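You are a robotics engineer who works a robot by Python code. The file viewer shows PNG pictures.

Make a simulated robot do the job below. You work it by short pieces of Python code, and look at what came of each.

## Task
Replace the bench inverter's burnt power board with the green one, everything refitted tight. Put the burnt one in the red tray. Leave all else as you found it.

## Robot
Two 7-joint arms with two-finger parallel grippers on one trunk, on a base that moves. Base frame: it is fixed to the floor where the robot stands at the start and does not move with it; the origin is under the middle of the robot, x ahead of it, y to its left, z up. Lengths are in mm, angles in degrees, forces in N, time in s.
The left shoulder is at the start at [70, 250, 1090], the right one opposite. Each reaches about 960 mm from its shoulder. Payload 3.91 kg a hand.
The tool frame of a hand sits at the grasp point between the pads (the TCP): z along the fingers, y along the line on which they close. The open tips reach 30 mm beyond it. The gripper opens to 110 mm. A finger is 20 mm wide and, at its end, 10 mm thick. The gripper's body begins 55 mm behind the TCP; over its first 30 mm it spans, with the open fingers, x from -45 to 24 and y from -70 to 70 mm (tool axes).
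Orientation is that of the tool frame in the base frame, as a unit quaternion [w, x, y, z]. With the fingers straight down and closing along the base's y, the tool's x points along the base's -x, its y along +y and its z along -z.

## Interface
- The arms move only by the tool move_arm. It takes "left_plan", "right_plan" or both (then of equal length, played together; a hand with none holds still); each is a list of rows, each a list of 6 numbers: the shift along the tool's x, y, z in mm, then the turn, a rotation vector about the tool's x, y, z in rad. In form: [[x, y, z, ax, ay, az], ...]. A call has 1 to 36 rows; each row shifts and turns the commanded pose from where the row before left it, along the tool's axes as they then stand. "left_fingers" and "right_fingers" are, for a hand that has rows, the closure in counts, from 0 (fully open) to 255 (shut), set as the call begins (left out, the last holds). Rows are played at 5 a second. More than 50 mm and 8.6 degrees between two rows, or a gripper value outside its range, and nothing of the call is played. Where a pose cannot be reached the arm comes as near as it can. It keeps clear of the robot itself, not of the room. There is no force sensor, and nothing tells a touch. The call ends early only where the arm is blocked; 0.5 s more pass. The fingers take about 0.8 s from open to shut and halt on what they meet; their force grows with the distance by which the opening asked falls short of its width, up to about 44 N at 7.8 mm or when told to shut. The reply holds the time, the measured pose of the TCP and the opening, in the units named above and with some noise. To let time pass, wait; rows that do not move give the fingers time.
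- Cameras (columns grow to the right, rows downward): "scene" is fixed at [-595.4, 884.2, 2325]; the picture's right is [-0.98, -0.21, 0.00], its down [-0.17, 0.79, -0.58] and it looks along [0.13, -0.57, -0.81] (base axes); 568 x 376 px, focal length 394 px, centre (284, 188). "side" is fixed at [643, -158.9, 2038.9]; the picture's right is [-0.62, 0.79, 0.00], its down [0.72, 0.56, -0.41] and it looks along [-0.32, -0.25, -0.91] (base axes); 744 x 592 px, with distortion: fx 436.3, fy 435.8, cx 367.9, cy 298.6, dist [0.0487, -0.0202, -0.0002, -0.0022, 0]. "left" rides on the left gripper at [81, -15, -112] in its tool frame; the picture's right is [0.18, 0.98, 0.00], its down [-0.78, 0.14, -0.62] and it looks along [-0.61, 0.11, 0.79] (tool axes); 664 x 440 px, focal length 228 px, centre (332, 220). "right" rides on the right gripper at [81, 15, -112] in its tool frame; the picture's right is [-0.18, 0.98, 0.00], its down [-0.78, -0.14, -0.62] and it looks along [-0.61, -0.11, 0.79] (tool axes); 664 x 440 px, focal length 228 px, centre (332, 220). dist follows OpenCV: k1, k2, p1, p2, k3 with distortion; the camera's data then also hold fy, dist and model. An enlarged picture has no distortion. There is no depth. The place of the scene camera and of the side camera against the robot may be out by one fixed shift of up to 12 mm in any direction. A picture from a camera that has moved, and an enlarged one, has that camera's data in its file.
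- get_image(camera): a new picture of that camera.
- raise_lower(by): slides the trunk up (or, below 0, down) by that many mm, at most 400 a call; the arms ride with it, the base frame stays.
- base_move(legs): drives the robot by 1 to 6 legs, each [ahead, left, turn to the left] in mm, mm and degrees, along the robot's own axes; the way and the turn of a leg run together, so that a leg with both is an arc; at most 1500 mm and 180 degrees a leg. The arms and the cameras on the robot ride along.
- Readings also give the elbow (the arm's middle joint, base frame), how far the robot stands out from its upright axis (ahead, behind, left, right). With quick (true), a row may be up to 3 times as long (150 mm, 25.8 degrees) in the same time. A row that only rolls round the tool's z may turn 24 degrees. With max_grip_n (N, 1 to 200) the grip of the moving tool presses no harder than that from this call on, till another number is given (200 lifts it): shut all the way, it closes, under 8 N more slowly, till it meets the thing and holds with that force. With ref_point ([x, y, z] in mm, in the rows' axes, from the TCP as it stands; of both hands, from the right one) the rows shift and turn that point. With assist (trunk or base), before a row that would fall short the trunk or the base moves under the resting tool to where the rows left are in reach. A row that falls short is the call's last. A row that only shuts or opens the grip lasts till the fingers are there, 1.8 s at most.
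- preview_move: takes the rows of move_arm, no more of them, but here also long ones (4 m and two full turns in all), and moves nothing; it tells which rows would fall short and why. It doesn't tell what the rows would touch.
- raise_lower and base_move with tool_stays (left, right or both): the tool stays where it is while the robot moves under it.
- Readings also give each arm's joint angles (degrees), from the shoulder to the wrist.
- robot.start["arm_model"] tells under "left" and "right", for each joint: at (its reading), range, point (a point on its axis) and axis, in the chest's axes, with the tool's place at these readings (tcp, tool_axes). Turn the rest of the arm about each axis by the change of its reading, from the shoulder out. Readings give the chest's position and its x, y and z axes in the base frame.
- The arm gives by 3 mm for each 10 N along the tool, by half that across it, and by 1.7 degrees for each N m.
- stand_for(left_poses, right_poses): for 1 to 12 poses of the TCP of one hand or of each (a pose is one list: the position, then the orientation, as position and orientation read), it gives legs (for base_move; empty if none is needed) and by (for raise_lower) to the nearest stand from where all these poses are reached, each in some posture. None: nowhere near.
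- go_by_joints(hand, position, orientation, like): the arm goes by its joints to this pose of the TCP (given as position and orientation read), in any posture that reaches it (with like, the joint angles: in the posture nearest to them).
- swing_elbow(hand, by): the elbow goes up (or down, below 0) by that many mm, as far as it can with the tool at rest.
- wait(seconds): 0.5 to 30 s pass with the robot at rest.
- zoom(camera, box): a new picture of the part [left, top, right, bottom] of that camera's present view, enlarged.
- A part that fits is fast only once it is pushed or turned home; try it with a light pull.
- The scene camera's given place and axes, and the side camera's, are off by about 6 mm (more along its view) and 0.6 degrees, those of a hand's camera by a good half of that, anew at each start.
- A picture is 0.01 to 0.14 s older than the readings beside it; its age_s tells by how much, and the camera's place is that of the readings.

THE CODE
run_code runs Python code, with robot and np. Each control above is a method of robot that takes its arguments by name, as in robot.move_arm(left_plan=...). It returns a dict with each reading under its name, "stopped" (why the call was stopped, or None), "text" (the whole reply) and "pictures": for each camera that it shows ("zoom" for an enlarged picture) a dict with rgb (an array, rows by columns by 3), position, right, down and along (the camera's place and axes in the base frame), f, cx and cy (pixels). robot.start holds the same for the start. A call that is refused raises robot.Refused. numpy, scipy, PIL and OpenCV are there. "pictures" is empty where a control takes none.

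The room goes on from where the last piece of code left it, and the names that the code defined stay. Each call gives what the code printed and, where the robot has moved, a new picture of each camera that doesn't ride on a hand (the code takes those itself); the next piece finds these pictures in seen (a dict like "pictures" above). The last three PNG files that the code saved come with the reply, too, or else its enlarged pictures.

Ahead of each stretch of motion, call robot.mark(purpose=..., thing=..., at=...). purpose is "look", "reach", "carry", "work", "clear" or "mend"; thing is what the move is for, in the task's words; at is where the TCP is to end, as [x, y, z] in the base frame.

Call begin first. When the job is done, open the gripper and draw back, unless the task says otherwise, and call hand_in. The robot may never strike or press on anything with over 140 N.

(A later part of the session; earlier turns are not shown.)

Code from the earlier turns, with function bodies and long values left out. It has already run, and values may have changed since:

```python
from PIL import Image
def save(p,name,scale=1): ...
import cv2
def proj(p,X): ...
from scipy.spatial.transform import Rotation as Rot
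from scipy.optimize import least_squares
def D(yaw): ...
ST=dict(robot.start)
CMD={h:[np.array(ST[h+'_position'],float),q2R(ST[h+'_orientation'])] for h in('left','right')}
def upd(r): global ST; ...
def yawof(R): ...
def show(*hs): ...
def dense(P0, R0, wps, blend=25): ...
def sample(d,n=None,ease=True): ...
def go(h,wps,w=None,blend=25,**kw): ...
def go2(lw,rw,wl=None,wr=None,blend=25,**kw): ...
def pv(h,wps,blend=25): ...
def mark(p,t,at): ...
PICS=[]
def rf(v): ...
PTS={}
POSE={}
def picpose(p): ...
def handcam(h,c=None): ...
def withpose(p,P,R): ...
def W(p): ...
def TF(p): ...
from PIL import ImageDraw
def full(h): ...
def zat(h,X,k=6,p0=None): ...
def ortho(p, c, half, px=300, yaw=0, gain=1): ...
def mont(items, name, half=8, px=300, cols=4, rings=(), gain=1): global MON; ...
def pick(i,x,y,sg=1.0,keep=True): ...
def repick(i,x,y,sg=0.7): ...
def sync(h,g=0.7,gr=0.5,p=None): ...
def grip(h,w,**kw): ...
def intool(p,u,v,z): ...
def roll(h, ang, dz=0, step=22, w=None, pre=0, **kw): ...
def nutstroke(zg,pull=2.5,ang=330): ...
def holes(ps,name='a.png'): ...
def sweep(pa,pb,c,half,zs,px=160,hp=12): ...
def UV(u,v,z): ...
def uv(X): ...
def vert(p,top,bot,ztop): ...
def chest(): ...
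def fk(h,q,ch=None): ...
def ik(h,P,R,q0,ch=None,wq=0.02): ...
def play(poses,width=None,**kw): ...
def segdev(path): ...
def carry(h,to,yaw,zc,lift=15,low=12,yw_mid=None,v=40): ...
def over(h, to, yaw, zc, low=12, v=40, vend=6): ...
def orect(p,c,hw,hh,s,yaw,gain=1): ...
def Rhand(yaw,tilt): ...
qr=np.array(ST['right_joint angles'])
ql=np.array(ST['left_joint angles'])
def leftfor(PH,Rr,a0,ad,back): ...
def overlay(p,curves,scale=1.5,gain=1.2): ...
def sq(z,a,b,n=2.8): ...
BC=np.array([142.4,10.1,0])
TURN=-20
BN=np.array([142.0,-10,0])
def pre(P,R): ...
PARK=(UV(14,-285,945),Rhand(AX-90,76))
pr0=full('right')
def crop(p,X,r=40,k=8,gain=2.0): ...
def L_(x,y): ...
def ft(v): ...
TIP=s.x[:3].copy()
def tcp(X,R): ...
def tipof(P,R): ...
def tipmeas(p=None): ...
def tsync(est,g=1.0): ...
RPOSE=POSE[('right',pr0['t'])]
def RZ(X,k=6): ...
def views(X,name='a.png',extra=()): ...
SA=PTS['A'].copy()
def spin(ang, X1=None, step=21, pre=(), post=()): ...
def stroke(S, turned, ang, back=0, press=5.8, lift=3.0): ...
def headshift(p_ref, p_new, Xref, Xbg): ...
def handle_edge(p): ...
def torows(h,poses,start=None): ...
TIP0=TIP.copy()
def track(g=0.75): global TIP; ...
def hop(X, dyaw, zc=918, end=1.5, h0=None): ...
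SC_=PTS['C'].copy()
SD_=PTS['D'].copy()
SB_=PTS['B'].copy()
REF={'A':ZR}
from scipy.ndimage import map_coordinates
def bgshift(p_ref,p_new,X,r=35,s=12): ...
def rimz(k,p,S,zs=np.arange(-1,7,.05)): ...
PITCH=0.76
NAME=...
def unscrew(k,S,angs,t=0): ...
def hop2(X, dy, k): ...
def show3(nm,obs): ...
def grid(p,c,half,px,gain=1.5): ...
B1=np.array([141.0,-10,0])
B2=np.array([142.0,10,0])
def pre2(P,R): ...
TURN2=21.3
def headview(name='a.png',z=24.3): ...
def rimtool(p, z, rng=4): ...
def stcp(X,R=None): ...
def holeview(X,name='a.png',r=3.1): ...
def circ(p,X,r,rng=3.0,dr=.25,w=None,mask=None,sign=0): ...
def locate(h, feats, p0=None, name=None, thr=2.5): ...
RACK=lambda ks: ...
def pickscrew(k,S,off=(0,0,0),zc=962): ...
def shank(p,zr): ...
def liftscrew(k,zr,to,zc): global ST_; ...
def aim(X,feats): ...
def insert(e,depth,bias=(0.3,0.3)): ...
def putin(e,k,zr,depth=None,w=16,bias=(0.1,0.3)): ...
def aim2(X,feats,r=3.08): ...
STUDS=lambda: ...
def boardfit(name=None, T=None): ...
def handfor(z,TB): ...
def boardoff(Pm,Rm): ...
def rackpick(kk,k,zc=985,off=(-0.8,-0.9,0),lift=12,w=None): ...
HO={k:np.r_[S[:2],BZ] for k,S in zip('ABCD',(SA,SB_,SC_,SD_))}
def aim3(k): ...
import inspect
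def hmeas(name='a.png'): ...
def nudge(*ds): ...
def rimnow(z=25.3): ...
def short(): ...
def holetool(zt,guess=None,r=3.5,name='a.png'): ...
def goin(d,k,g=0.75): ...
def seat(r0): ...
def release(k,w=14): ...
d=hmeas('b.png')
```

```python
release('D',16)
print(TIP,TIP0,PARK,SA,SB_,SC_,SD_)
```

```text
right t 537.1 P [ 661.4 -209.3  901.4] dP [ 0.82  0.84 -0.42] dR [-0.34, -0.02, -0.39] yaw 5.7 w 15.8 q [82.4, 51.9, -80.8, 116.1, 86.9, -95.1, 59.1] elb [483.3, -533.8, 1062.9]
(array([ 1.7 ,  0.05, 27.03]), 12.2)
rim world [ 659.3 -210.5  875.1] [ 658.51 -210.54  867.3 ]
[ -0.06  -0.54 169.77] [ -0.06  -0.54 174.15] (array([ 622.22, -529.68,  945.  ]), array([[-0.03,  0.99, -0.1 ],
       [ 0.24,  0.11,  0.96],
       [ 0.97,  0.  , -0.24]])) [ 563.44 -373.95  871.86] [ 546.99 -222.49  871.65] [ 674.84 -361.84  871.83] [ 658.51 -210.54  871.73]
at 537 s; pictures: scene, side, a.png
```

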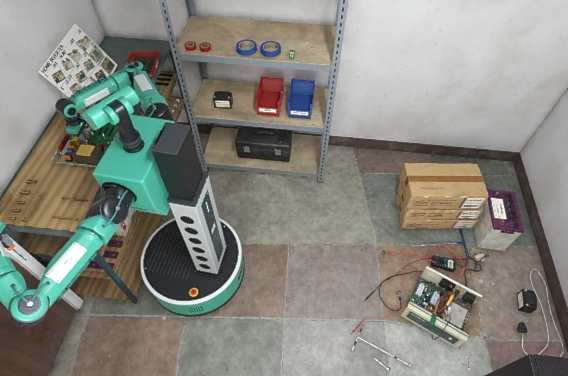

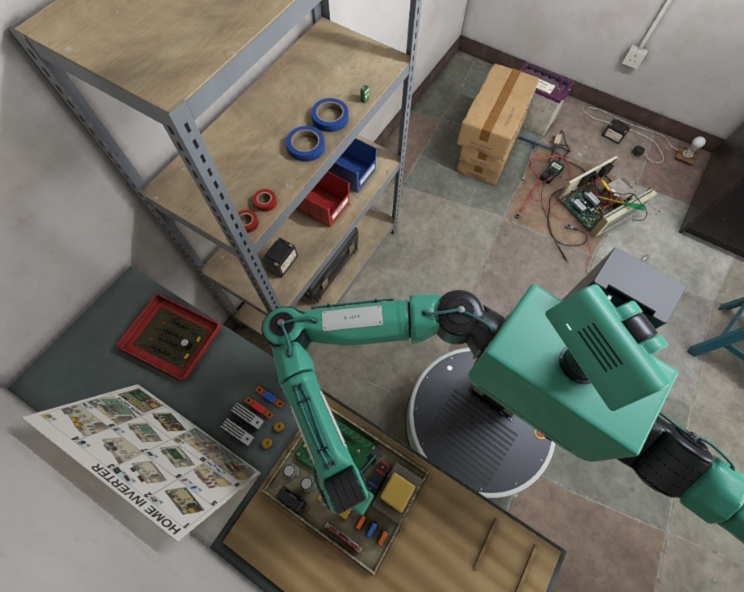

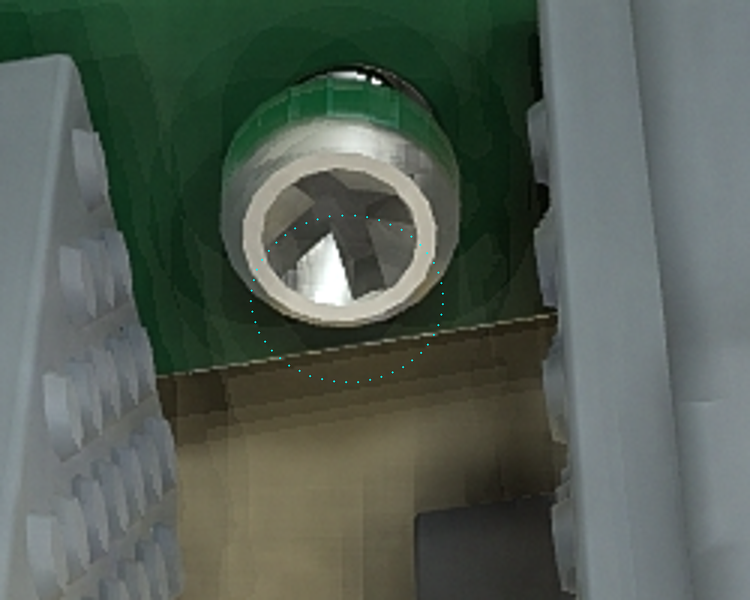

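```python
def rect(p,X,half=5,px=30):
    a=np.arange(-half,half,1/px);G=np.stack(np.meshgrid(a,a),-1)
    Wp=np.dstack([X[0]-G[...,1],X[1]-G[...,0],np.full(G.shape[:2],X[2])])   # up = +x, left = +y
    q=proj(W(p),Wp.reshape(-1,3)).reshape(G.shape).astype(np.float32)
    return cv2.remap(np.clip(p['rgb']*1.5,0,255).astype(np.uint8),q[...,0]-.5,q[...,1]-.5,cv2.INTER_CUBIC)
REL={}
for k,t in dict(A=480.4,C=506.8,B=523.5,D=537.1).items():
    ps=[p for p in PICS if abs(p['t']-t)<.06 and p['cam']=='right' and p['f']>1000];REL[k]=ps[-1]
ims=[]
for k in 'ABCD':
    p=REL[k];Pm,Rm=picpose(p);c=Pm+Rm@rimtool(p,Pm[2]-875.1)[0];im=Image.fromarray(rect(p,c));dr=ImageDraw.Draw(im);dr.text((5,5),k,fill=(255,255,0))
    for a in range(0,360,15):
        r0,r1=(3.5,4.3) if a%45==0 else (3.5,3.8)
        dr.line([(150-30*r*np.sin(np.radians(a)),150-30*r*np.cos(np.radians(a))) for r in(r0,r1)],fill=(255,0,255))
    ims.append(np.array(im))
Image.fromarray(np.hstack(ims)).resize((1500,375),Image.LANCZOS).save('a.png')
print(BC,BN,TURN,B1,B2,TURN2)
last=None
for p in PICS:
    if 'cmd' in p and 150<p['t']<375 and (p['t'],p['cam'])!=last:
        last=(p['t'],p['cam']);R=p['cmd'][1];print(p['t'],p['cam'],p['cmd'][0],'yaw %.0f'%yawof(R),'z',R[:,2])
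print(ST['text'] if 'text' in ST else {k:v for k,v in ST.items() if k!='pictures'})
```

```text
[ 623.96  -24.53 1061.85] yaw -135 z [ 0.52 -0.52 -0.68]
166.2 right [ 694.09 -104.09 1102.45] yaw -45 z [-0.45  0.45 -0.77]
171.1 right [ 622.22 -529.68  945.  ] yaw -84 z [-0.1   0.96 -0.24]
171.1 left [ 563.29 -374.91 1065.09] yaw 105 z [-0. -0. -1.]
171.1 right [ 622.22 -529.68  945.  ] yaw -84 z [-0.1   0.96 -0.24]
171.1 left [ 563.29 -374.91 1065.09] yaw 105 z [-0. -0. -1.]
171.1 right [ 622.22 -529.68  945.  ] yaw -84 z [-0.1   0.96 -0.24]
171.1 left [ 563.29 -374.91 1065.09] yaw 105 z [-0. -0. -1.]
171.1 right [ 622.22 -529.68  945.  ] yaw -84 z [-0.1   0.96 -0.24]
171.1 left [ 563.29 -374.91 1065.09] yaw 105 z [-0. -0. -1.]
172.4 left [ 562.92 -374.07 1047.51] yaw 96 z [-0. -0. -1.]
172.4 right [ 622.22 -529.68  945.  ] yaw -84 z [-0.1   0.96 -0.24]
172.4 left [ 562.92 -374.07 1047.51] yaw 96 z [-0. -0. -1.]
173.3 left [ 562.92 -374.07 1040.01] yaw 96 z [-0. -0. -1.]
173.3 right [ 622.22 -529.68  945.  ] yaw -84 z [-0.1   0.96 -0.24]
173.3 left [ 562.92 -374.07 1040.01] yaw 96 z [-0. -0. -1.]
174.8 left [ 563.28 -374.47 1040.11] yaw 156 z [-0. -0. -1.]
174.8 right [ 622.22 -529.68  945.  ] yaw -84 z [-0.1   0.96 -0.24]
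174.8 left [ 563.28 -374.47 1040.11] yaw 156 z [-0. -0. -1.]
178.1 left [ 562.95 -373.74 1040.91] yaw 60 z [-0. -0. -1.]
178.1 right [ 622.22 -529.68  945.  ] yaw -84 z [-0.1   0.96 -0.24]
178.1 left [ 562.95 -373.74 1040.91] yaw 60 z [-0. -0. -1.]
181.6 left [ 563.22 -374.45 1048.11] yaw 150 z [-0. -0. -1.]
181.6 right [ 622.22 -529.68  945.  ] yaw -84 z [-0.1   0.96 -0.24]
181.6 left [ 563.22 -374.45 1048.11] yaw 150 z [-0. -0. -1.]
185.3 left [ 563.08 -373.55 1050.12] yaw 36 z [-0. -0. -1.]
185.3 right [ 622.22 -529.68  945.  ] yaw -84 z [-0.1   0.96 -0.24]
185.3 left [ 563.08 -373.55 1050.12] yaw 36 z [-0. -0. -1.]
191.5 right [ 622.22 -529.68  945.  ] yaw -84 z [-0.1   0.96 -0.24]
191.5 left [ 563.08 -373.55 1050.65] yaw 36 z [-0. -0. -1.]
197.7 right [ 622.22 -529.68  945.  ] yaw -84 z [-0.1   0.96 -0.24]
197.7 left [ 563.08 -373.55 1051.17] yaw 36 z [-0. -0. -1.]
203.9 right [ 622.22 -529.68  945.  ] yaw -84 z [-0.1   0.96 -0.24]
203.9 left [ 563.08 -373.55 1051.7 ] yaw 36 z [-0. -0. -1.]
210.1 left [ 563.08 -373.55 1048.28] yaw 36 z [-0. -0. -1.]
210.1 right [ 622.22 -529.68  945.  ] yaw -84 z [-0.1   0.96 -0.24]
210.1 left [ 563.83 -373.47 1049.19] yaw 36 z [-0. -0. -1.]
216.3 left [ 563.08 -373.55 1048.84] yaw 36 z [-0. -0. -1.]
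216.3 right [ 622.22 -529.68  945.  ] yaw -84 z [-0.1   0.96 -0.24]
216.3 left [ 561.88 -374.33 1048.67] yaw 36 z [-0. -0. -1.]
216.3 right [ 622.22 -529.68  945.  ] yaw -84 z [-0.1   0.96 -0.24]
222.5 left [ 674.96 -362.37 1043.52] yaw -174 z [ 0.  0. -1.]
222.5 right [ 622.22 -529.68  945.  ] yaw -84 z [-0.1   0.96 -0.24]
222.5 left [ 674.96 -362.64 1043.36] yaw -174 z [ 0.  0. -1.]
226.1 left [ 674.34 -361.63 1045.61] yaw 61 z [ 0.  0. -1.]
226.1 right [ 622.22 -529.68  945.  ] yaw -84 z [-0.1   0.96 -0.24]
226.1 left [ 674.94 -361.5  1045.71] yaw 61 z [ 0.  0. -1.]
232.3 left [ 674.34 -361.63 1046.3 ] yaw 61 z [ 0.  0. -1.]
232.3 right [ 622.22 -529.68  945.  ] yaw -84 z [-0.1   0.96 -0.24]
232.3 left [ 675.14 -361.64 1046.08] yaw 61 z [ 0.  0. -1.]
238.5 left [ 674.34 -361.63 1046.84] yaw 61 z [ 0.  0. -1.]
238.5 right [ 622.22 -529.68  945.  ] yaw -84 z [-0.1   0.96 -0.24]
238.5 left [ 673.84 -361.94 1046.94] yaw 61 z [ 0.  0. -1.]
244.9 left [ 674.34 -361.63 1047.18] yaw 61 z [ 0.  0. -1.]
244.9 right [ 622.22 -529.68  945.  ] yaw -84 z [-0.1   0.96 -0.24]
244.9 left [ 674.52 -360.56 1046.92] yaw 61 z [ 0.  0. -1.]
251.2 left [ 674.34 -361.63 1047.79] yaw 61 z [ 0.  0. -1.]
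251.2 right [ 622.22 -529.68  945.  ] yaw -84 z [-0.1   0.96 -0.24]
251.2 left [ 673.88 -362.67 1047.64] yaw 61 z [ 0.  0. -1.]
257.8 left [ 674.3  -361.84 1048.36] yaw 84 z [ 0.  0. -1.]
257.8 right [ 622.22 -529.68  945.  ] yaw -84 z [-0.1   0.96 -0.24]
257.8 left [ 673.87 -361.43 1048.68] yaw 84 z [ 0.  0. -1.]
260.5 left [ 674.32 -361.7  1048.84] yaw 69 z [ 0.  0. -1.]
260.5 right [ 622.22 -529.68  945.  ] yaw -84 z [-0.1   0.96 -0.24]
260.5 left [ 675.17 -361.62 1049.06] yaw 69 z [ 0.  0. -1.]
270.4 left [ 657.98 -210.65 1043.72] yaw 96 z [ 0.  0. -1.]
270.4 right [ 622.22 -529.68  945.  ] yaw -84 z [-0.1   0.96 -0.24]
270.4 left [ 658.58 -210.46 1043.75] yaw 96 z [ 0.  0. -1.]
274.7 left [ 658.05 -210.25 1046.14] yaw 51 z [ 0.  0. -1.]
274.7 right [ 622.22 -529.68  945.  ] yaw -84 z [-0.1   0.96 -0.24]
274.7 left [ 657.47 -209.75 1045.89] yaw 51 z [ 0.  0. -1.]
280.9 left [ 658.05 -210.25 1046.97] yaw 51 z [ 0.  0. -1.]
280.9 right [ 622.22 -529.68  945.  ] yaw -84 z [-0.1   0.96 -0.24]
280.9 left [ 657.39 -210.65 1047.23] yaw 51 z [ 0.  0. -1.]
287.3 left [ 658.05 -210.25 1047.47] yaw 51 z [ 0.  0. -1.]
287.3 right [ 622.22 -529.68  945.  ] yaw -84 z [-0.1   0.96 -0.24]
287.3 left [ 658.4  -210.82 1047.61] yaw 51 z [ 0.  0. -1.]
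293.7 left [ 658.05 -210.25 1047.99] yaw 51 z [ 0.  0. -1.]
293.7 right [ 622.22 -529.68  945.  ] yaw -84 z [-0.1   0.96 -0.24]
293.7 left [ 658.08 -210.09 1047.75] yaw 51 z [ 0.  0. -1.]
299.8 left [ 658.05 -210.25 1048.49] yaw 51 z [ 0.  0. -1.]
299.8 right [ 622.22 -529.68  945.  ] yaw -84 z [-0.1   0.96 -0.24]
299.8 left [ 657.9  -209.84 1048.33] yaw 51 z [ 0.  0. -1.]
306.3 left [ 657.99 -210.4  1049.1 ] yaw 69 z [ 0.  0. -1.]
306.3 right [ 622.22 -529.68  945.  ] yaw -84 z [-0.1   0.96 -0.24]
306.3 left [ 657.79 -210.94 1049.59] yaw 69 z [ 0.  0. -1.]
316.5 left [ 546.46 -222.61 1043.78] yaw 96 z [ 0.  0. -1.]
316.5 right [ 622.22 -529.68  945.  ] yaw -84 z [-0.1   0.96 -0.24]
316.5 left [ 546.67 -222.46 1044.02] yaw 96 z [ 0.  0. -1.]
320.7 left [ 546.63 -222.09 1045.57] yaw 36 z [ 0.  0. -1.]
320.7 right [ 622.22 -529.68  945.  ] yaw -84 z [-0.1   0.96 -0.24]
320.7 left [ 546.49 -222.36 1045.05] yaw 36 z [ 0.  0. -1.]
327.1 left [ 546.63 -222.09 1045.9 ] yaw 36 z [ 0.  0. -1.]
327.1 right [ 622.22 -529.68  945.  ] yaw -84 z [-0.1   0.96 -0.24]
327.1 left [ 546.85 -221.73 1046.01] yaw 36 z [ 0.  0. -1.]
333.4 left [ 546.63 -222.09 1046.37] yaw 36 z [ 0.  0. -1.]
333.4 right [ 622.22 -529.68  945.  ] yaw -84 z [-0.1   0.96 -0.24]
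333.4 left [ 546.35 -222.03 1046.09] yaw 36 z [ 0.  0. -1.]
339.7 left [ 546.63 -222.09 1046.94] yaw 36 z [ 0.  0. -1.]
339.7 right [ 622.22 -529.68  945.  ] yaw -84 z [-0.1   0.96 -0.24]
339.7 left [ 547.29 -221.71 1047.09] yaw 36 z [ 0.  0. -1.]
345.9 left [ 546.63 -222.09 1047.45] yaw 36 z [ 0.  0. -1.]
345.9 right [ 622.22 -529.68  945.  ] yaw -84 z [-0.1   0.96 -0.24]
345.9 left [ 546.61 -222.89 1047.33] yaw 36 z [ 0.  0. -1.]
352.2 left [ 546.5  -222.26 1048.  ] yaw 58 z [ 0.  0. -1.]
352.2 right [ 622.22 -529.68  945.  ] yaw -84 z [-0.1   0.96 -0.24]
352.2 left [ 545.77 -221.78 1047.98] yaw 58 z [ 0.  0. -1.]
358.7 left [ 653.01  262.64 1100.  ] yaw 69 z [ 0.  0. -1.]
358.7 right [ 542.12 -403.1   971.73] yaw -15 z [-0.  0. -1.]
361.0 right [ 658.51 -210.54  899.  ] yaw 6 z [ 0.  0. -1.]
361.7 right [ 658.51 -210.54  899.  ] yaw 6 z [ 0.  0. -1.]
363.0 right [ 658.51 -210.54  917.  ] yaw 6 z [ 0.  0. -1.]
367.1 right [696.62 254.48 905.5 ] yaw 6 z [ 0.  0. -1.]
368.1 right [694.92 254.03 901.9 ] yaw 6 z [ 0.  0. -1.]
369.4 right [695.22 254.53 892.7 ] yaw 6 z [ 0.  0. -1.]
370.0 right [695.22 254.53 892.7 ] yaw 6 z [ 0.  0. -1.]
374.6 right [ 546.99 -222.49  899.3 ] yaw 6 z [ 0.  0. -1.]
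time_s: 0.0
left_position: [500.6, 2.4, 1006.6]
left_orientation: [0.0, 0.001, 1.0, 0.001]
left_gripper_width: 110.1
left_joint angles: [81.5, 15.3, -63.6, 104.3, 87.5, -115.2, 86.6]
left_elbow: [460.2, 337.7, 1041.5]
right_position: [393.8, -520.8, 1087.1]
right_orientation: [0.0, 0.0, 1.0, 0.001]
right_gripper_width: 109.9
right_joint angles: [19.8, 114.0, -7.0, 113.0, 116.2, -93.6, 18.1]
right_elbow: [38.9, -616.9, 1245.7]
trunk travel left (down, up): [-525.0, 415.0]
robot x, y, heading: [-1.3, -0.8, -0.3]
stands out: [546.0, 290.0, 410.0, 699.0]
chest position: [4.2, -1.1, 1090.4]
chest axes: [[1.0, 0.0, -0.003], [0.0, 1.0, 0.0017], [0.003, -0.0017, 1.0]]
at 537 s; pictures: a.png
```

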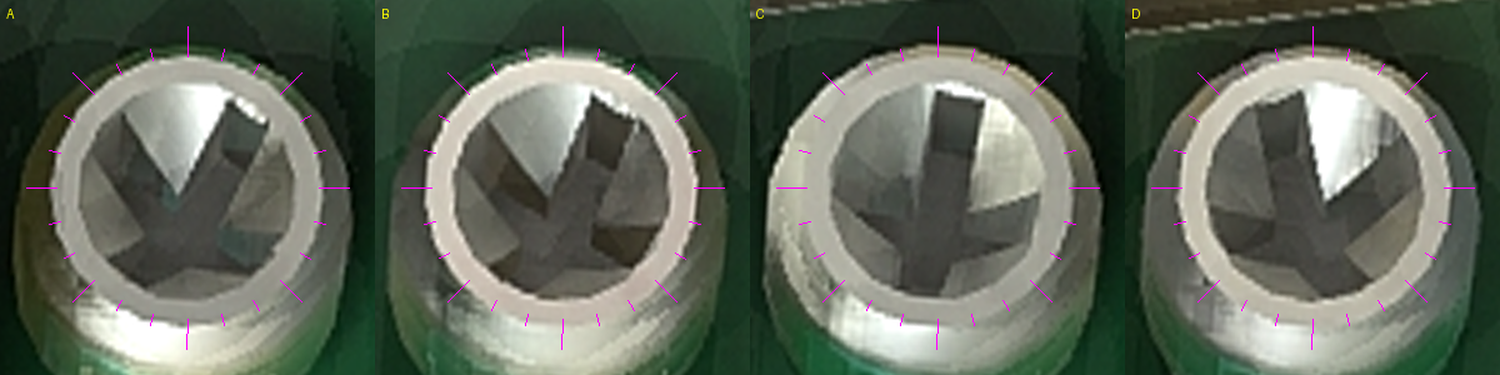

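```python
SLOT=dict(A=52.5,B=58.7,C=79,D=20.5)
P,R=CMD['right'];mark('clear',NAME['D'],[P[0],P[1],975])
go('right',[(P+[0,0,12],None,10),(np.r_[P[:2],975],None,30)],blend=5)
mark('reach','screws of the green board',[545,-403,975])
r=upd(robot.base_move(legs=[[3,-20,-21.2]]));print(r['text'])
for h in('left','right'): CMD[h]=list(picpose(full(h)));print(h,CMD[h][0],yawof(CMD[h][1]))
```

```text
time_s: 540.5
left_position: [654.2, 261.4, 1100.6]
left_orientation: [-0.001, -0.564, 0.826, 0.001]
left_gripper_width: 28.8
left_joint angles: [139.9, 82.7, -109.1, 121.1, 111.8, -112.5, 130.6]
left_elbow: [475.0, 554.2, 1145.8]
right_position: [543.5, -406.3, 974.5]
right_orientation: [0.0, 0.135, 0.991, -0.002]
right_gripper_width: 15.8
right_joint angles: [88.1, 51.1, -76.2, 115.0, 93.9, -101.8, 59.6]
right_elbow: [266.3, -643.7, 1090.0]
trunk travel left (down, up): [-529.0, 411.0]
robot x, y, heading: [135.7, -13.4, -20.1]
stands out: [567.0, 290.0, 720.0, 624.0]
chest position: [143.6, -10.9, 1094.2]
chest axes: [[0.9385, -0.3452, -0.0032], [0.3452, 0.9385, -0.0005], [0.0032, -0.0006, 1.0]]
left [ 653.54  260.96 1100.74] 68.68395526514757
right [ 543.2  -406.63  974.88] -15.583369495976516
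at 540 s; pictures: scene, side
```

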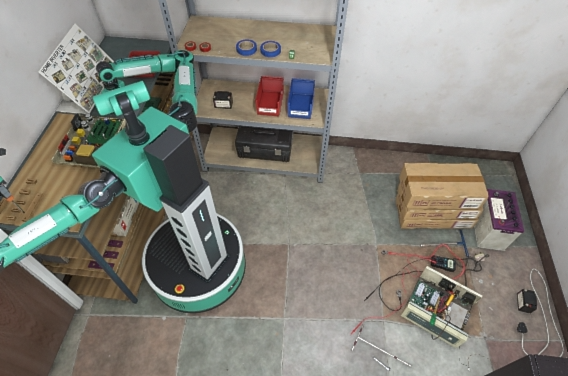

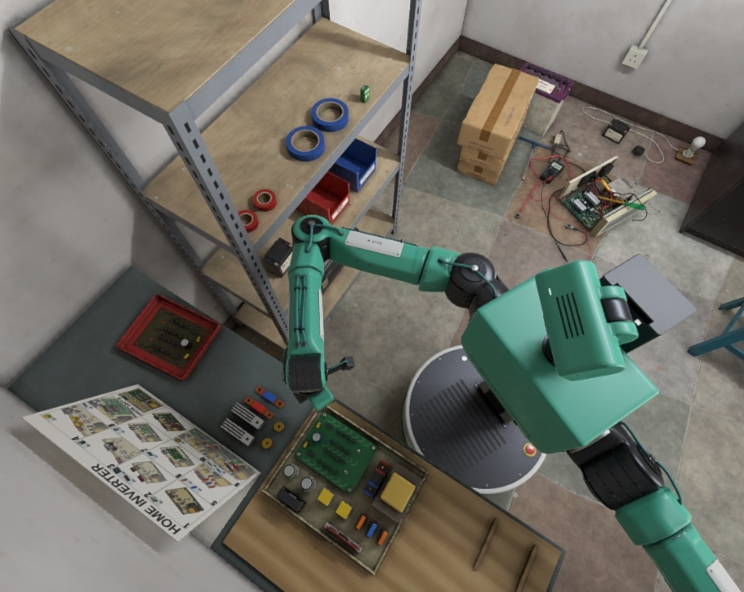

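```python
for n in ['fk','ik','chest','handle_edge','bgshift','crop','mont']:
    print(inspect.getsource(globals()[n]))
print([ (p['t'],p['cam']) for p in PICS if p['cam'] in('side','scene')])
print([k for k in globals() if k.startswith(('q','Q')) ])
rw=[(np.array([590,-480,985.]),Rhand(-55,42),35),(PARK[0],PARK[1],25)]
pv('right',rw)
```

```text
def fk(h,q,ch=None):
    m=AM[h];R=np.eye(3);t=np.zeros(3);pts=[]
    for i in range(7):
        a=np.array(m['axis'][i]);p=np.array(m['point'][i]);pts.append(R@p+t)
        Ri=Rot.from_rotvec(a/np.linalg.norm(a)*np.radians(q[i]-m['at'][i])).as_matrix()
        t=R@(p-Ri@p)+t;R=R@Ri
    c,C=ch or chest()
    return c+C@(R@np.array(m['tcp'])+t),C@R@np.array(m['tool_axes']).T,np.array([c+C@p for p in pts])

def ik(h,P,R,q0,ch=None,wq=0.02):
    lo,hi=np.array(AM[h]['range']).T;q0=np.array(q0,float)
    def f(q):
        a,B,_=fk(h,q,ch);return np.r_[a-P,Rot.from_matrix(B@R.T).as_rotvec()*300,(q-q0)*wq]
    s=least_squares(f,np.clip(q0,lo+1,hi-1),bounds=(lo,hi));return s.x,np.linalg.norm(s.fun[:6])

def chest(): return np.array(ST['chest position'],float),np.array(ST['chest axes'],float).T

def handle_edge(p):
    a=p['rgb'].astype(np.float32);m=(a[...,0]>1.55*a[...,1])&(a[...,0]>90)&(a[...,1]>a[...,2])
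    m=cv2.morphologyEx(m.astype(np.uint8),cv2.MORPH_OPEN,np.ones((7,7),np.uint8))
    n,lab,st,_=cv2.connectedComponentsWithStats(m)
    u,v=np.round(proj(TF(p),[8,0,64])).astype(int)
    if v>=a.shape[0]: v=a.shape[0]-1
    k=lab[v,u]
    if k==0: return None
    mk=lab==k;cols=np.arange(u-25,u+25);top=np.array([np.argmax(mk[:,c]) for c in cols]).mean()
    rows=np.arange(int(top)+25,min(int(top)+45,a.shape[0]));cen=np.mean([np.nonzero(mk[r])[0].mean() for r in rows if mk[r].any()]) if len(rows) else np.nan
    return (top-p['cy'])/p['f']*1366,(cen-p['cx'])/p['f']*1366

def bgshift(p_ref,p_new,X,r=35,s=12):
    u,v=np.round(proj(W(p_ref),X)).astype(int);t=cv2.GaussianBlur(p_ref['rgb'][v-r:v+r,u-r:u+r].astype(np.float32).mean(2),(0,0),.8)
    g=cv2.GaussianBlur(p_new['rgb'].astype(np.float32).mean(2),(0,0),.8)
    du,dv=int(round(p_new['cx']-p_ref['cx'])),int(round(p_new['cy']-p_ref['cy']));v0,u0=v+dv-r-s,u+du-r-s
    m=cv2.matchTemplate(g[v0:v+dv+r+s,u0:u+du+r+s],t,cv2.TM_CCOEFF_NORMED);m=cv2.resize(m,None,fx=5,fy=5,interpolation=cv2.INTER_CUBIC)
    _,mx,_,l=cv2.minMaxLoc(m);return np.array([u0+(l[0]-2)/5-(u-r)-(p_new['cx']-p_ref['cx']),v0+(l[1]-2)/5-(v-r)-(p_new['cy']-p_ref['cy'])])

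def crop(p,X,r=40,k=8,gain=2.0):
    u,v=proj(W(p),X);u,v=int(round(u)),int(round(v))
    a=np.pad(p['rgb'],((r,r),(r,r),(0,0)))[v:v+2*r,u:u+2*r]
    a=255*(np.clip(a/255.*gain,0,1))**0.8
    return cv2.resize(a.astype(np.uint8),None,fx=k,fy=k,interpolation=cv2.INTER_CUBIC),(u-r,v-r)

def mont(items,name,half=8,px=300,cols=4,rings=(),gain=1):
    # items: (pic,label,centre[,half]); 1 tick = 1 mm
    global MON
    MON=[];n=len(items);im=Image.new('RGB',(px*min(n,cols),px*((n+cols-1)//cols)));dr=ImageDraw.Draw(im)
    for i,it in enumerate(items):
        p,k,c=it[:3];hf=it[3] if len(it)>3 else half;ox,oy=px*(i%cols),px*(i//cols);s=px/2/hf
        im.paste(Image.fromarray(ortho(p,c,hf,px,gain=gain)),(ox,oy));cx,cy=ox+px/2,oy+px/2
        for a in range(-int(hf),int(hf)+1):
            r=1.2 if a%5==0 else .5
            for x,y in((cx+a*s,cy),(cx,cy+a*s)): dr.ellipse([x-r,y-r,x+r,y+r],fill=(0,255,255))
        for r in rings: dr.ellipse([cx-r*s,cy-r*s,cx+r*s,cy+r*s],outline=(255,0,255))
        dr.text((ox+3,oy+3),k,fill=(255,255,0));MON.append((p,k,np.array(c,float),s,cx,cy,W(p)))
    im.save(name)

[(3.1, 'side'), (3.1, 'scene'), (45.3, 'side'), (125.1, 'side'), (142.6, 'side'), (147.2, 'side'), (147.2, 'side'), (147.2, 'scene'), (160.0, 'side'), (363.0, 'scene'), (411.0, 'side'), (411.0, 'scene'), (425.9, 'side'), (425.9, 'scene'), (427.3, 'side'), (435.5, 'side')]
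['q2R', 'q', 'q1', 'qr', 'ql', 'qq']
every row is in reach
at 540 s; pictures: scene, side
```

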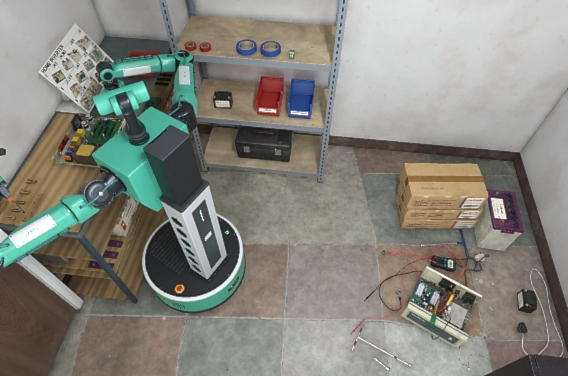

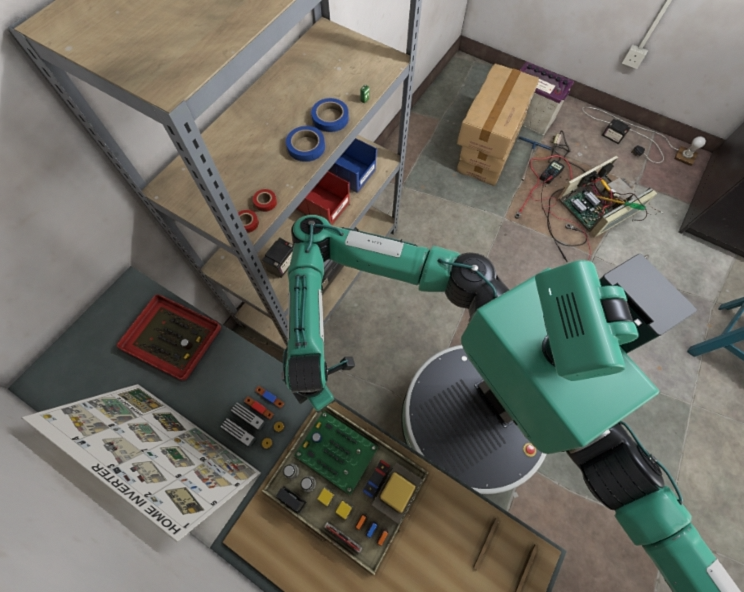

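```python
print('qr',qr,fk('right',qr)[0],fk('right',qr)[2][3],'ql',ql)
def simarm(h,ps,q=None,every=2):
    q=np.array(ST[h+'_joint angles'] if q is None else q)
    for i,(P,R) in enumerate(ps):
        q,e=ik(h,P,R,q)
        if i%every==0 or i==len(ps)-1:
            pts=fk(h,q)[2];el,wr=pts[3],pts[5]
            t=np.linspace(0,1,20)[:,None];fa=el*(1-t)+wr*t
            print(i,q.round(0),'e %.1f'%e,'elb',el.round(0),'wr',wr.round(0),'post %.0f'%np.hypot(fa[:,0]-380,fa[:,1]+771).min())
    return q
simarm('right',sample(dense(*CMD['right'],rw,25)))
```

```text
qr [ 73.3  75.3 -71.4  94.3  86.  -92.4 102.1] [ 467.58 -698.82  893.38] [  97.96 -665.64 1067.51] ql [ 104.2   48.2  -78.9  121.2  109.6 -103.2   76.2]
0 [  88.   51.  -76.  112.   96. -102.   60.] e 0.0 elb [ 268. -639. 1090.] wr [ 555. -417. 1165.] post 173
2 [  87.   50.  -76.  102.  105. -106.   63.] e 0.0 elb [ 276. -636. 1086.] wr [ 594. -462. 1162.] post 169
4 [  86.   48.  -76.   92.  113. -109.   68.] e 0.0 elb [ 285. -632. 1082.] wr [ 627. -509. 1153.] post 163
6 [  85.   47.  -76.   82.  121. -112.   73.] e 0.0 elb [ 293. -627. 1076.] wr [ 652. -557. 1137.] post 157
8 [  83.   46.  -76.   73.  129. -112.   77.] e 0.0 elb [ 296. -625. 1064.] wr [ 664. -608. 1108.] post 149
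10 [  78.   47.  -74.   66.  138. -110.   79.] e 0.0 elb [ 292. -625. 1043.] wr [ 660. -657. 1065.] post 138
12 [  74.   47.  -72.   60.  146. -108.   82.] e 0.0 elb [ 286. -624. 1021.] wr [ 650. -696. 1017.] post 126
14 [  71.   47.  -71.   58.  151. -106.   84.] e 0.0 elb [ 283. -623. 1010.] wr [ 642. -713.  991.] post 120
at 540 s; pictures: none, as the robot has not moved
```

```python
SS=dict(A=SA,B=SB_,C=SC_,D=SD_)
Rl=D(SLOT['D']);tgt=tcp(SS['D']+[0,0,9],Rl)
P,R=CMD['left']
lw=[(np.array([654,200,1132.]),D(64),35),(np.array([657,-120,1135.]),D(30),45),(np.r_[tgt[:2],1105],Rl,35),(tgt+[0,0,12],Rl,20),(tgt,Rl,8)]
pv('left',lw)
ps=sample(dense(*CMD['left'],lw,25));simarm('left',ps,every=4)
print([ (uv(tipof(*p)).round(0).tolist()) for p in ps])
mark('reach',NAME['D'],tgt)
go2(lw,rw);show()
```

```text
every row is in reach
0 [ 140.   79. -109.  121.  114. -111.  132.] e 0.0 elb [ 489.  545. 1160.] wr [ 654.  244. 1299.] post 1052
4 [ 134.   56. -106.  116.  121.  -99.  131.] e 0.0 elb [ 570.  443. 1256.] wr [ 655.   89. 1323.] post 902
8 [ 126.   31. -101.  102.  122.  -92.  122.] e 0.0 elb [ 628.  283. 1299.] wr [ 657.  -86. 1325.] post 739
12 [ 119.   15. -101.   88.  118.  -89.  111.] e 0.0 elb [ 645.  162. 1281.] wr [ 658. -208. 1281.] post 628
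16 [ 116.   15. -102.   91.  115.  -85.  113.] e 0.0 elb [ 653.  160. 1264.] wr [ 658. -210. 1241.] post 626
[[128.0, 481.0, 939.0], [125.0, 450.0, 955.0], [122.0, 412.0, 962.0], [117.0, 369.0, 963.0], [113.0, 325.0, 963.0], [109.0, 282.0, 964.0], [104.0, 239.0, 964.0], [100.0, 195.0, 965.0], [96.0, 152.0, 965.0], [92.0, 111.0, 962.0], [89.0, 78.0, 952.0], [86.0, 46.0, 941.0], [84.0, 30.0, 922.0], [84.0, 28.0, 902.0], [84.0, 28.0, 889.0], [84.0, 28.0, 883.0], [84.0, 28.0, 881.0]]
left t 544.4 P [ 658.8 -210.8 1049.1] dP [ 0.53 -0.74 -1.4 ] dR [-0.13, 0.09, 0.23] yaw 20.7 w 28.8 q [116.4, 15.8, -102.1, 92.0, 115.0, -85.0, 113.3] elb [650.0, 160.1, 1263.1]
right t 544.4 P [ 622.9 -531.3  944.8] dP [ 0.68 -1.62 -0.2 ] dR [0.15, -0.14, -0.27] yaw -83.5 w 15.8 q [72.1, 47.6, -72.2, 59.5, 152.1, -104.7, 83.4] elb [280.5, -631.5, 1013.7]
at 544 s; pictures: scene, side
```

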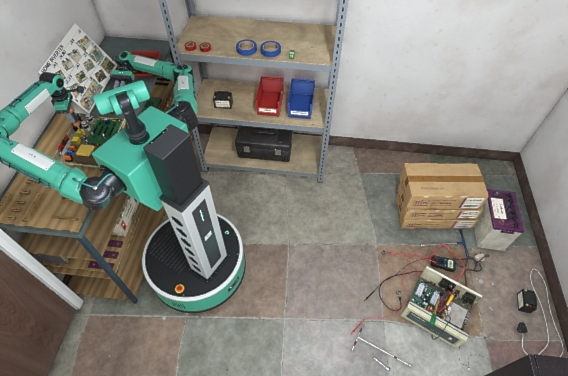

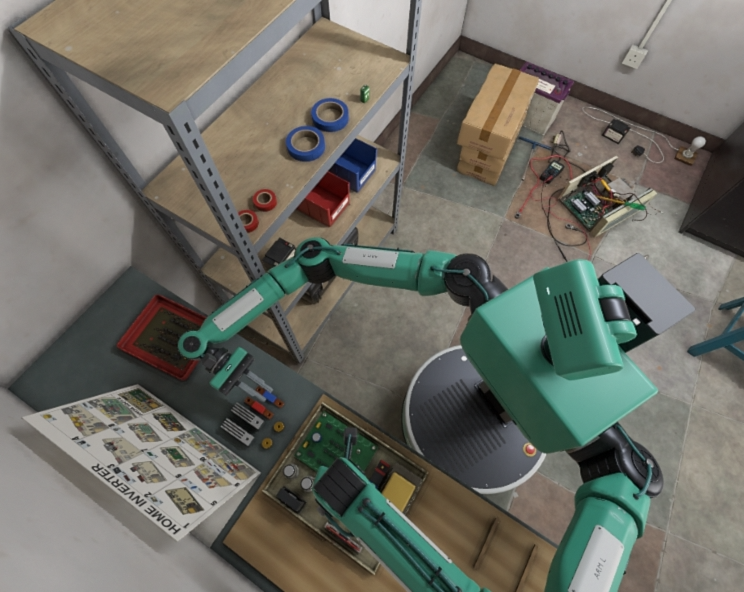

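```python
pr_old,RP_old,REF_old=pr0,RPOSE,REF
pr0=full('right');RPOSE=picpose(pr0);POSE[('right',pr0['t'])]=RPOSE
print('old',RP_old[0],picpose(pr_old)[0]-RP_old[0],np.degrees(Rot.from_matrix(RP_old[1]@RPOSE[1].T).as_rotvec()),RPOSE[0]-RP_old[0])
t=np.linspace(0,2*np.pi,24);CI=np.stack([np.cos(t),np.sin(t),0*t],1)
def ringview(p,X,r,half=30,k=6,extra=()):
    im,o=crop(p,X,half,k,1.4);im=Image.fromarray(im);dr=ImageDraw.Draw(im)
    for Xi,ri,col in [(X,r,(255,0,255))]+list(extra):
        for x,y in (proj(W(p),Xi+CI*ri)-o)*k: dr.ellipse([x-1,y-1,x+1,y+1],fill=col)
    return np.array(im)
ims=[ringview(RZ(PTS[k]),PTS[k],r,36,5) for k,r in(('sr',1.95),('sb',1.95),('pr',2.5),('pb',2.5))]
ims2=[ringview(RZ(SS[k]),SS[k]+[0,0,3.3],3.3,36,5) for k in 'ABCD']
Image.fromarray(np.vstack([np.hstack(ims),np.hstack(ims2)])).save('a.png')
track(0)
a,b,_=views(SS['D']+[0,0,3.3],'b.png');print(tipmeas(),SS['D'])
save(pr0,'c.png',1.5)
```

```text
old [ 622.6  -531.78  943.72] [-0.33  0.59  0.25] [0.   0.08 0.32] [-0.38  0.64  1.74]
slide 4.1 side -19.9 tip err [ 0.23 -0.86 -0.31]
[ 658.74 -211.4   880.15] [ 658.51 -210.54  871.73]
at 544 s; pictures: a.png, b.png, c.png
```

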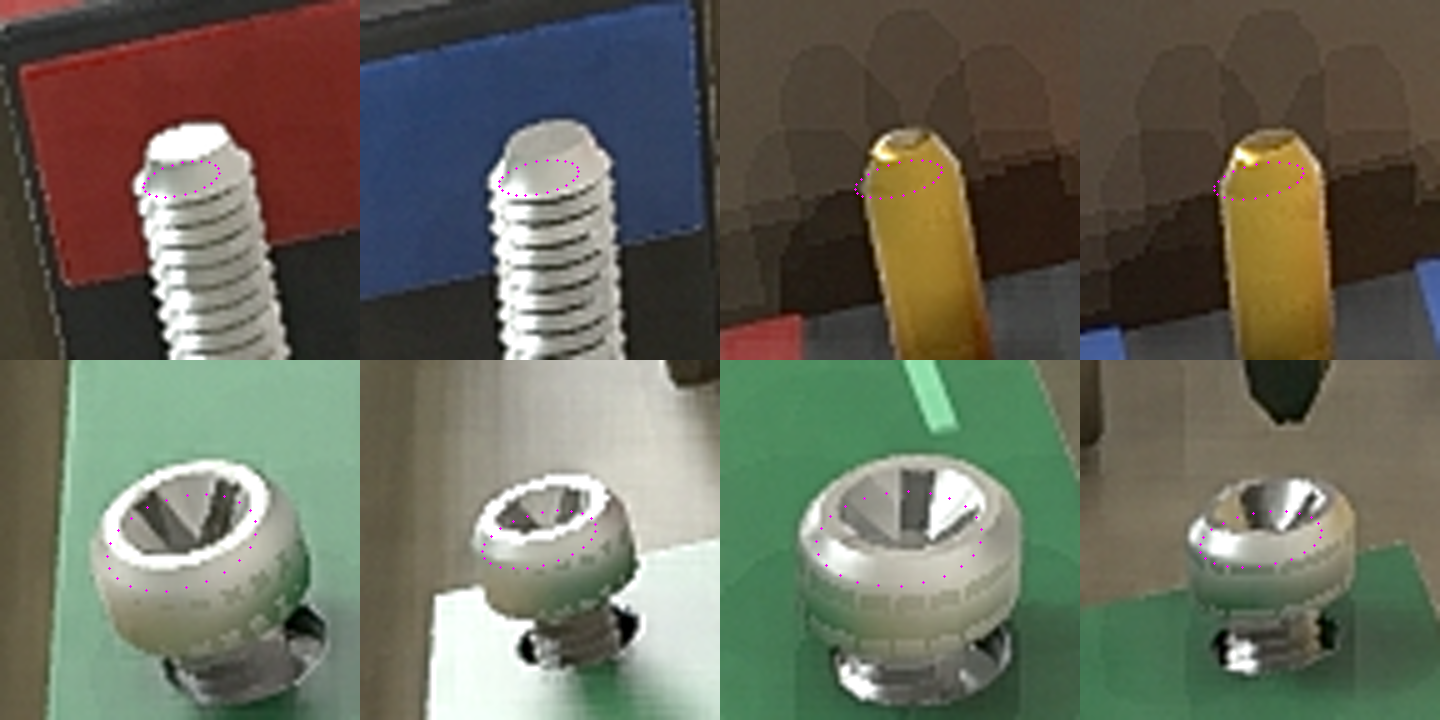

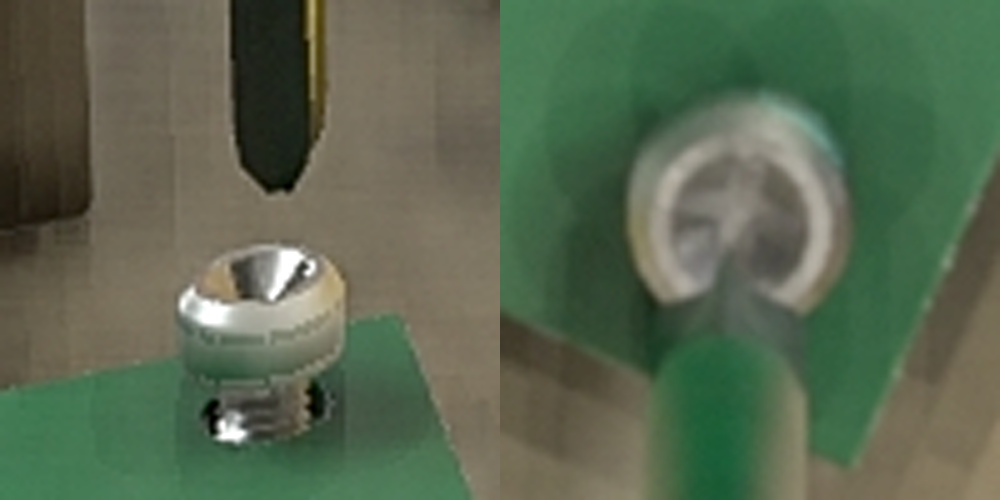

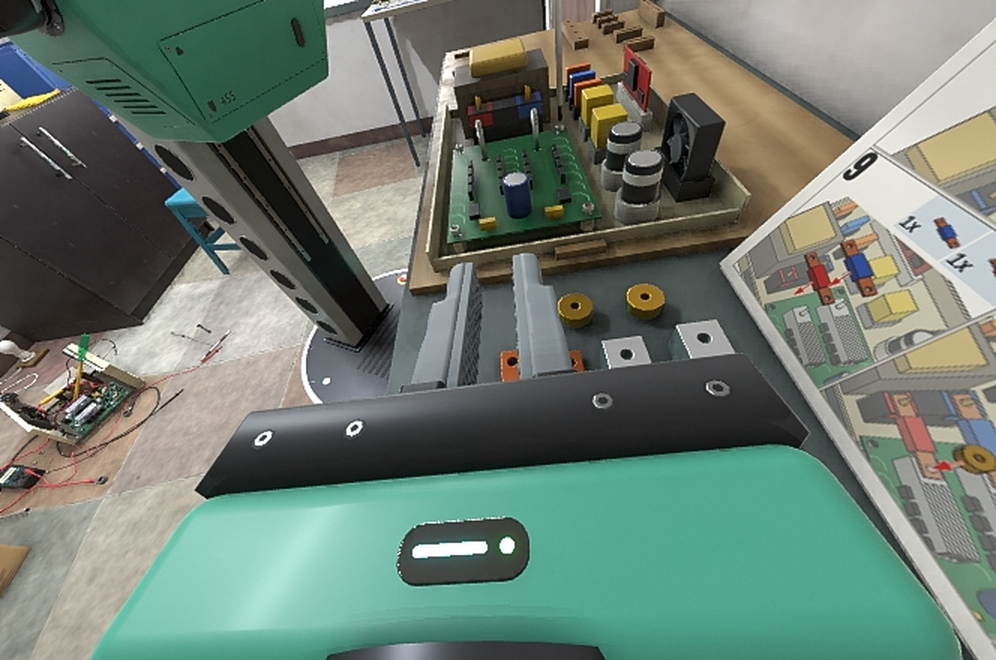

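```python
obs=[]
for i,(k,xy) in enumerate((('sr',(188,142)),('sb',(552,141)),('pr',(905,137)),('pb',(1267,137)))):
    p=RZ(PTS[k]);_,o=crop(p,PTS[k],36,5);obs.append((p,PTS[k],np.array(o)+(np.array(xy)-[360*i,0])/5))
for i,(k,xy) in enumerate((('A',(244,658)),('B',(579,637)),('C',(922,660)),('D',(1275,637)))):
    p=RZ(SS[k]);_,o=crop(p,SS[k]+[0,0,3.3],36,5);obs.append((p,HO[k],np.array(o)+(np.array(xy)-[360*i,360])/5))
P0,R0=RPOSE;a_,B_=handcam('right')
def f(v):
    R=Rot.from_rotvec(v[3:]).as_matrix()@R0
    return np.concatenate([(proj(withpose(p,P0+v[:3]+R@a_,R@B_),X)-u)/.6 for p,X,u in obs]+[v[:3]/1.2,v[3:]/.004])
s=least_squares(f,np.zeros(6));print(s.x[:3],np.degrees(s.x[3:]),(s.fun[:-6]*.6).round(1))
RPOSE=(P0+s.x[:3],Rot.from_rotvec(s.x[3:]).as_matrix()@R0);POSE[('right',pr0['t'])]=RPOSE
def rimxz(k,p=None,zs=np.arange(-1,6,.05),rx=1.5):
    S=SS[k];p=p or RZ(S);g=p['rgb'].astype(np.float32).mean(2);w=W(p)
    t=np.linspace(0,2*np.pi,90,endpoint=False);ci=np.stack([np.cos(t),np.sin(t),0*t],1);best=(-1e9,)
    for dx in np.arange(-rx,rx+.01,.15):
        f=lambda r:(lambda q:map_coordinates(g,[q[:,1]-.5,q[:,0]-.5],order=1).reshape(len(zs),-1))(proj(w,(S+[dx,0,0]+zs[:,None,None]*np.array([0,0,1.])+ci*r).reshape(-1,3)))
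        sc=np.sqrt(np.abs(f(3.0)-f(2.5))).mean(1)+.7*np.sqrt(np.abs(f(3.15)-f(3.7))).mean(1)
        if sc.max()>best[0]: best=(sc.max(),dx,zs[sc.argmax()])
    return np.array([best[1],0,best[2]]),round(float(best[0]),1)
ims=[]
for k in 'ABCD':
    p=RZ(SS[k]);d,sc=rimxz(k,p);print(k,d,sc);ims.append(ringview(p,SS[k]+d,3.25,36,5,[(HO[k],3.5,(0,255,255)),(tipmeas(),.8,(255,255,0))]))
Image.fromarray(np.hstack(ims)).save('a.png')
REF={k:RZ(SS[k]) for k in 'ABCD'}
pl=zat('left',SS['D']+[0,0,3.3],6);Image.fromarray(ringview(pl,SS['D']+[0,0,3.3],3.25,40,8,[(tipmeas(pl),.5,(255,255,0))])).save('b.png')
```

```text
[-1.26 -0.3  -0.82] [-0.18  0.08 -0.11] [ 0.4 -0.7 -0.1 -1.7 -0.4  0.3 -0.  -0.3  0.6  0.2  0.2  0.6 -0.9  0.2  0.3  1.5]
A [-0.6   0.    3.15] 15.1
B [-0.15  0.    3.1 ] 16.2
C [-0.6  0.   2.9] 10.0
D [-1.05  0.    2.8 ] 10.1
at 544 s; pictures: a.png, b.png
```

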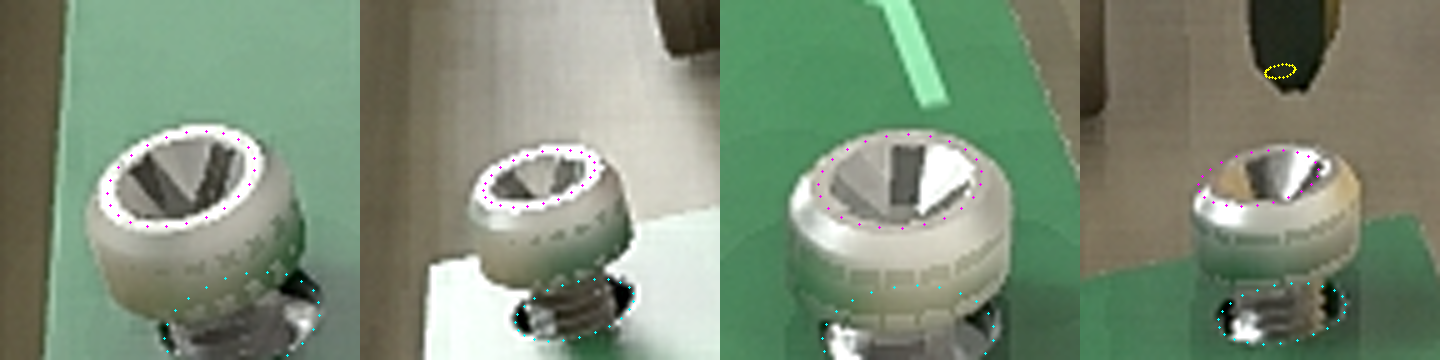

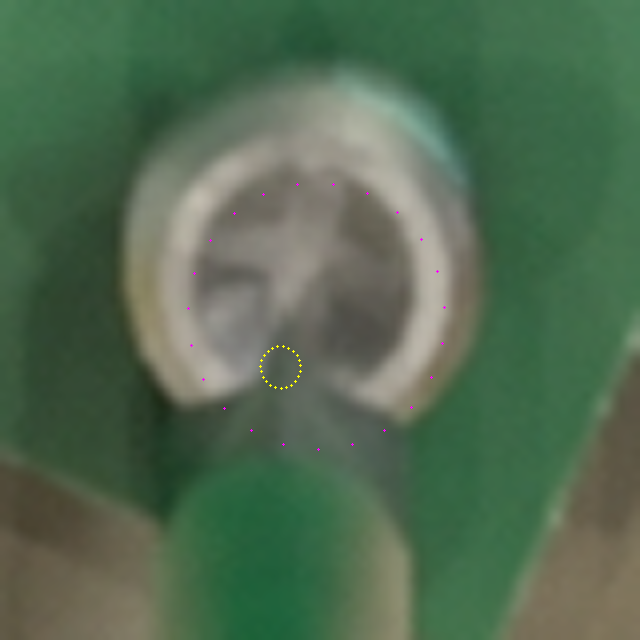

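```python
def tstroke(S,h,ang,back=0,press=6.0,lift=2.5,step=21):
    # h: head's top above tight; ang: clockwise degrees
    h1=max(h-ang/360*PITCH,0);H=S+[0,0,h];H1=S+[0,0,h1];c=list(CMD['left']);ps=[]
    if back:
        ps+=spin(back,H+[0,0,2],step=23);CMD['left']=list(ps[-1])
    ps+=spin(-ang,H1-[0,0,press],step=step,pre=[H+[0,0,-1.5],H-[0,0,press]],post=[H1-[0,0,1.5],H1+[0,0,lift]] if lift else ())
    CMD['left']=c
    play({'left':ps});return h1
def look(k,name='a.png',extra=()):
    p=RZ(SS[k]);d,sc=rimxz(k,p,rx=.6);print(k,'rim',d,sc,'j7',ST['left_joint angles'][6],'yaw %.1f'%yawof(CMD['left'][1]))
    a=ringview(p,SS[k],3.25,40,5,[(SS[k]+d,3.25,(0,255,255))]);pl=zat('left',SS[k],6)
    b=cv2.resize(rect(pl,SS[k]+[0,0,d[2]],6,30),(400,400))
    im=np.hstack(list(extra)+[a,b]);Image.fromarray(im).save(name);return d[2],im
tsync(tipmeas()+[0.85,0.4,-1.0],0.8)
S=SS['D'];mark('work',NAME['D'],tcp(S-[0,0,3],CMD['left'][1]))
P,R=CMD['left'];play({'left':[(tcp(S+[-.2,0,4.5],R),R)]})
h=tstroke(S,3.1,277,press=6.0);show('left');print(h);z,im=look('D')
```

```text
left t 549.7 P [ 658.3 -209.4 1046.3] dP [ 0.3   1.32 -0.49] dR [-0.07, -0.09, 0.15] yaw 103.6 w 28.8 q [99.4, 16.4, -80.3, 92.5, 99.3, -101.6, -158.5] elb [687.2, 155.8, 1159.3]
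2.5152222222222225
D rim [0.15 0.   1.4 ] 8.6 j7 -158.5 yaw 103.5
at 550 s; pictures: scene, side, a.png
```

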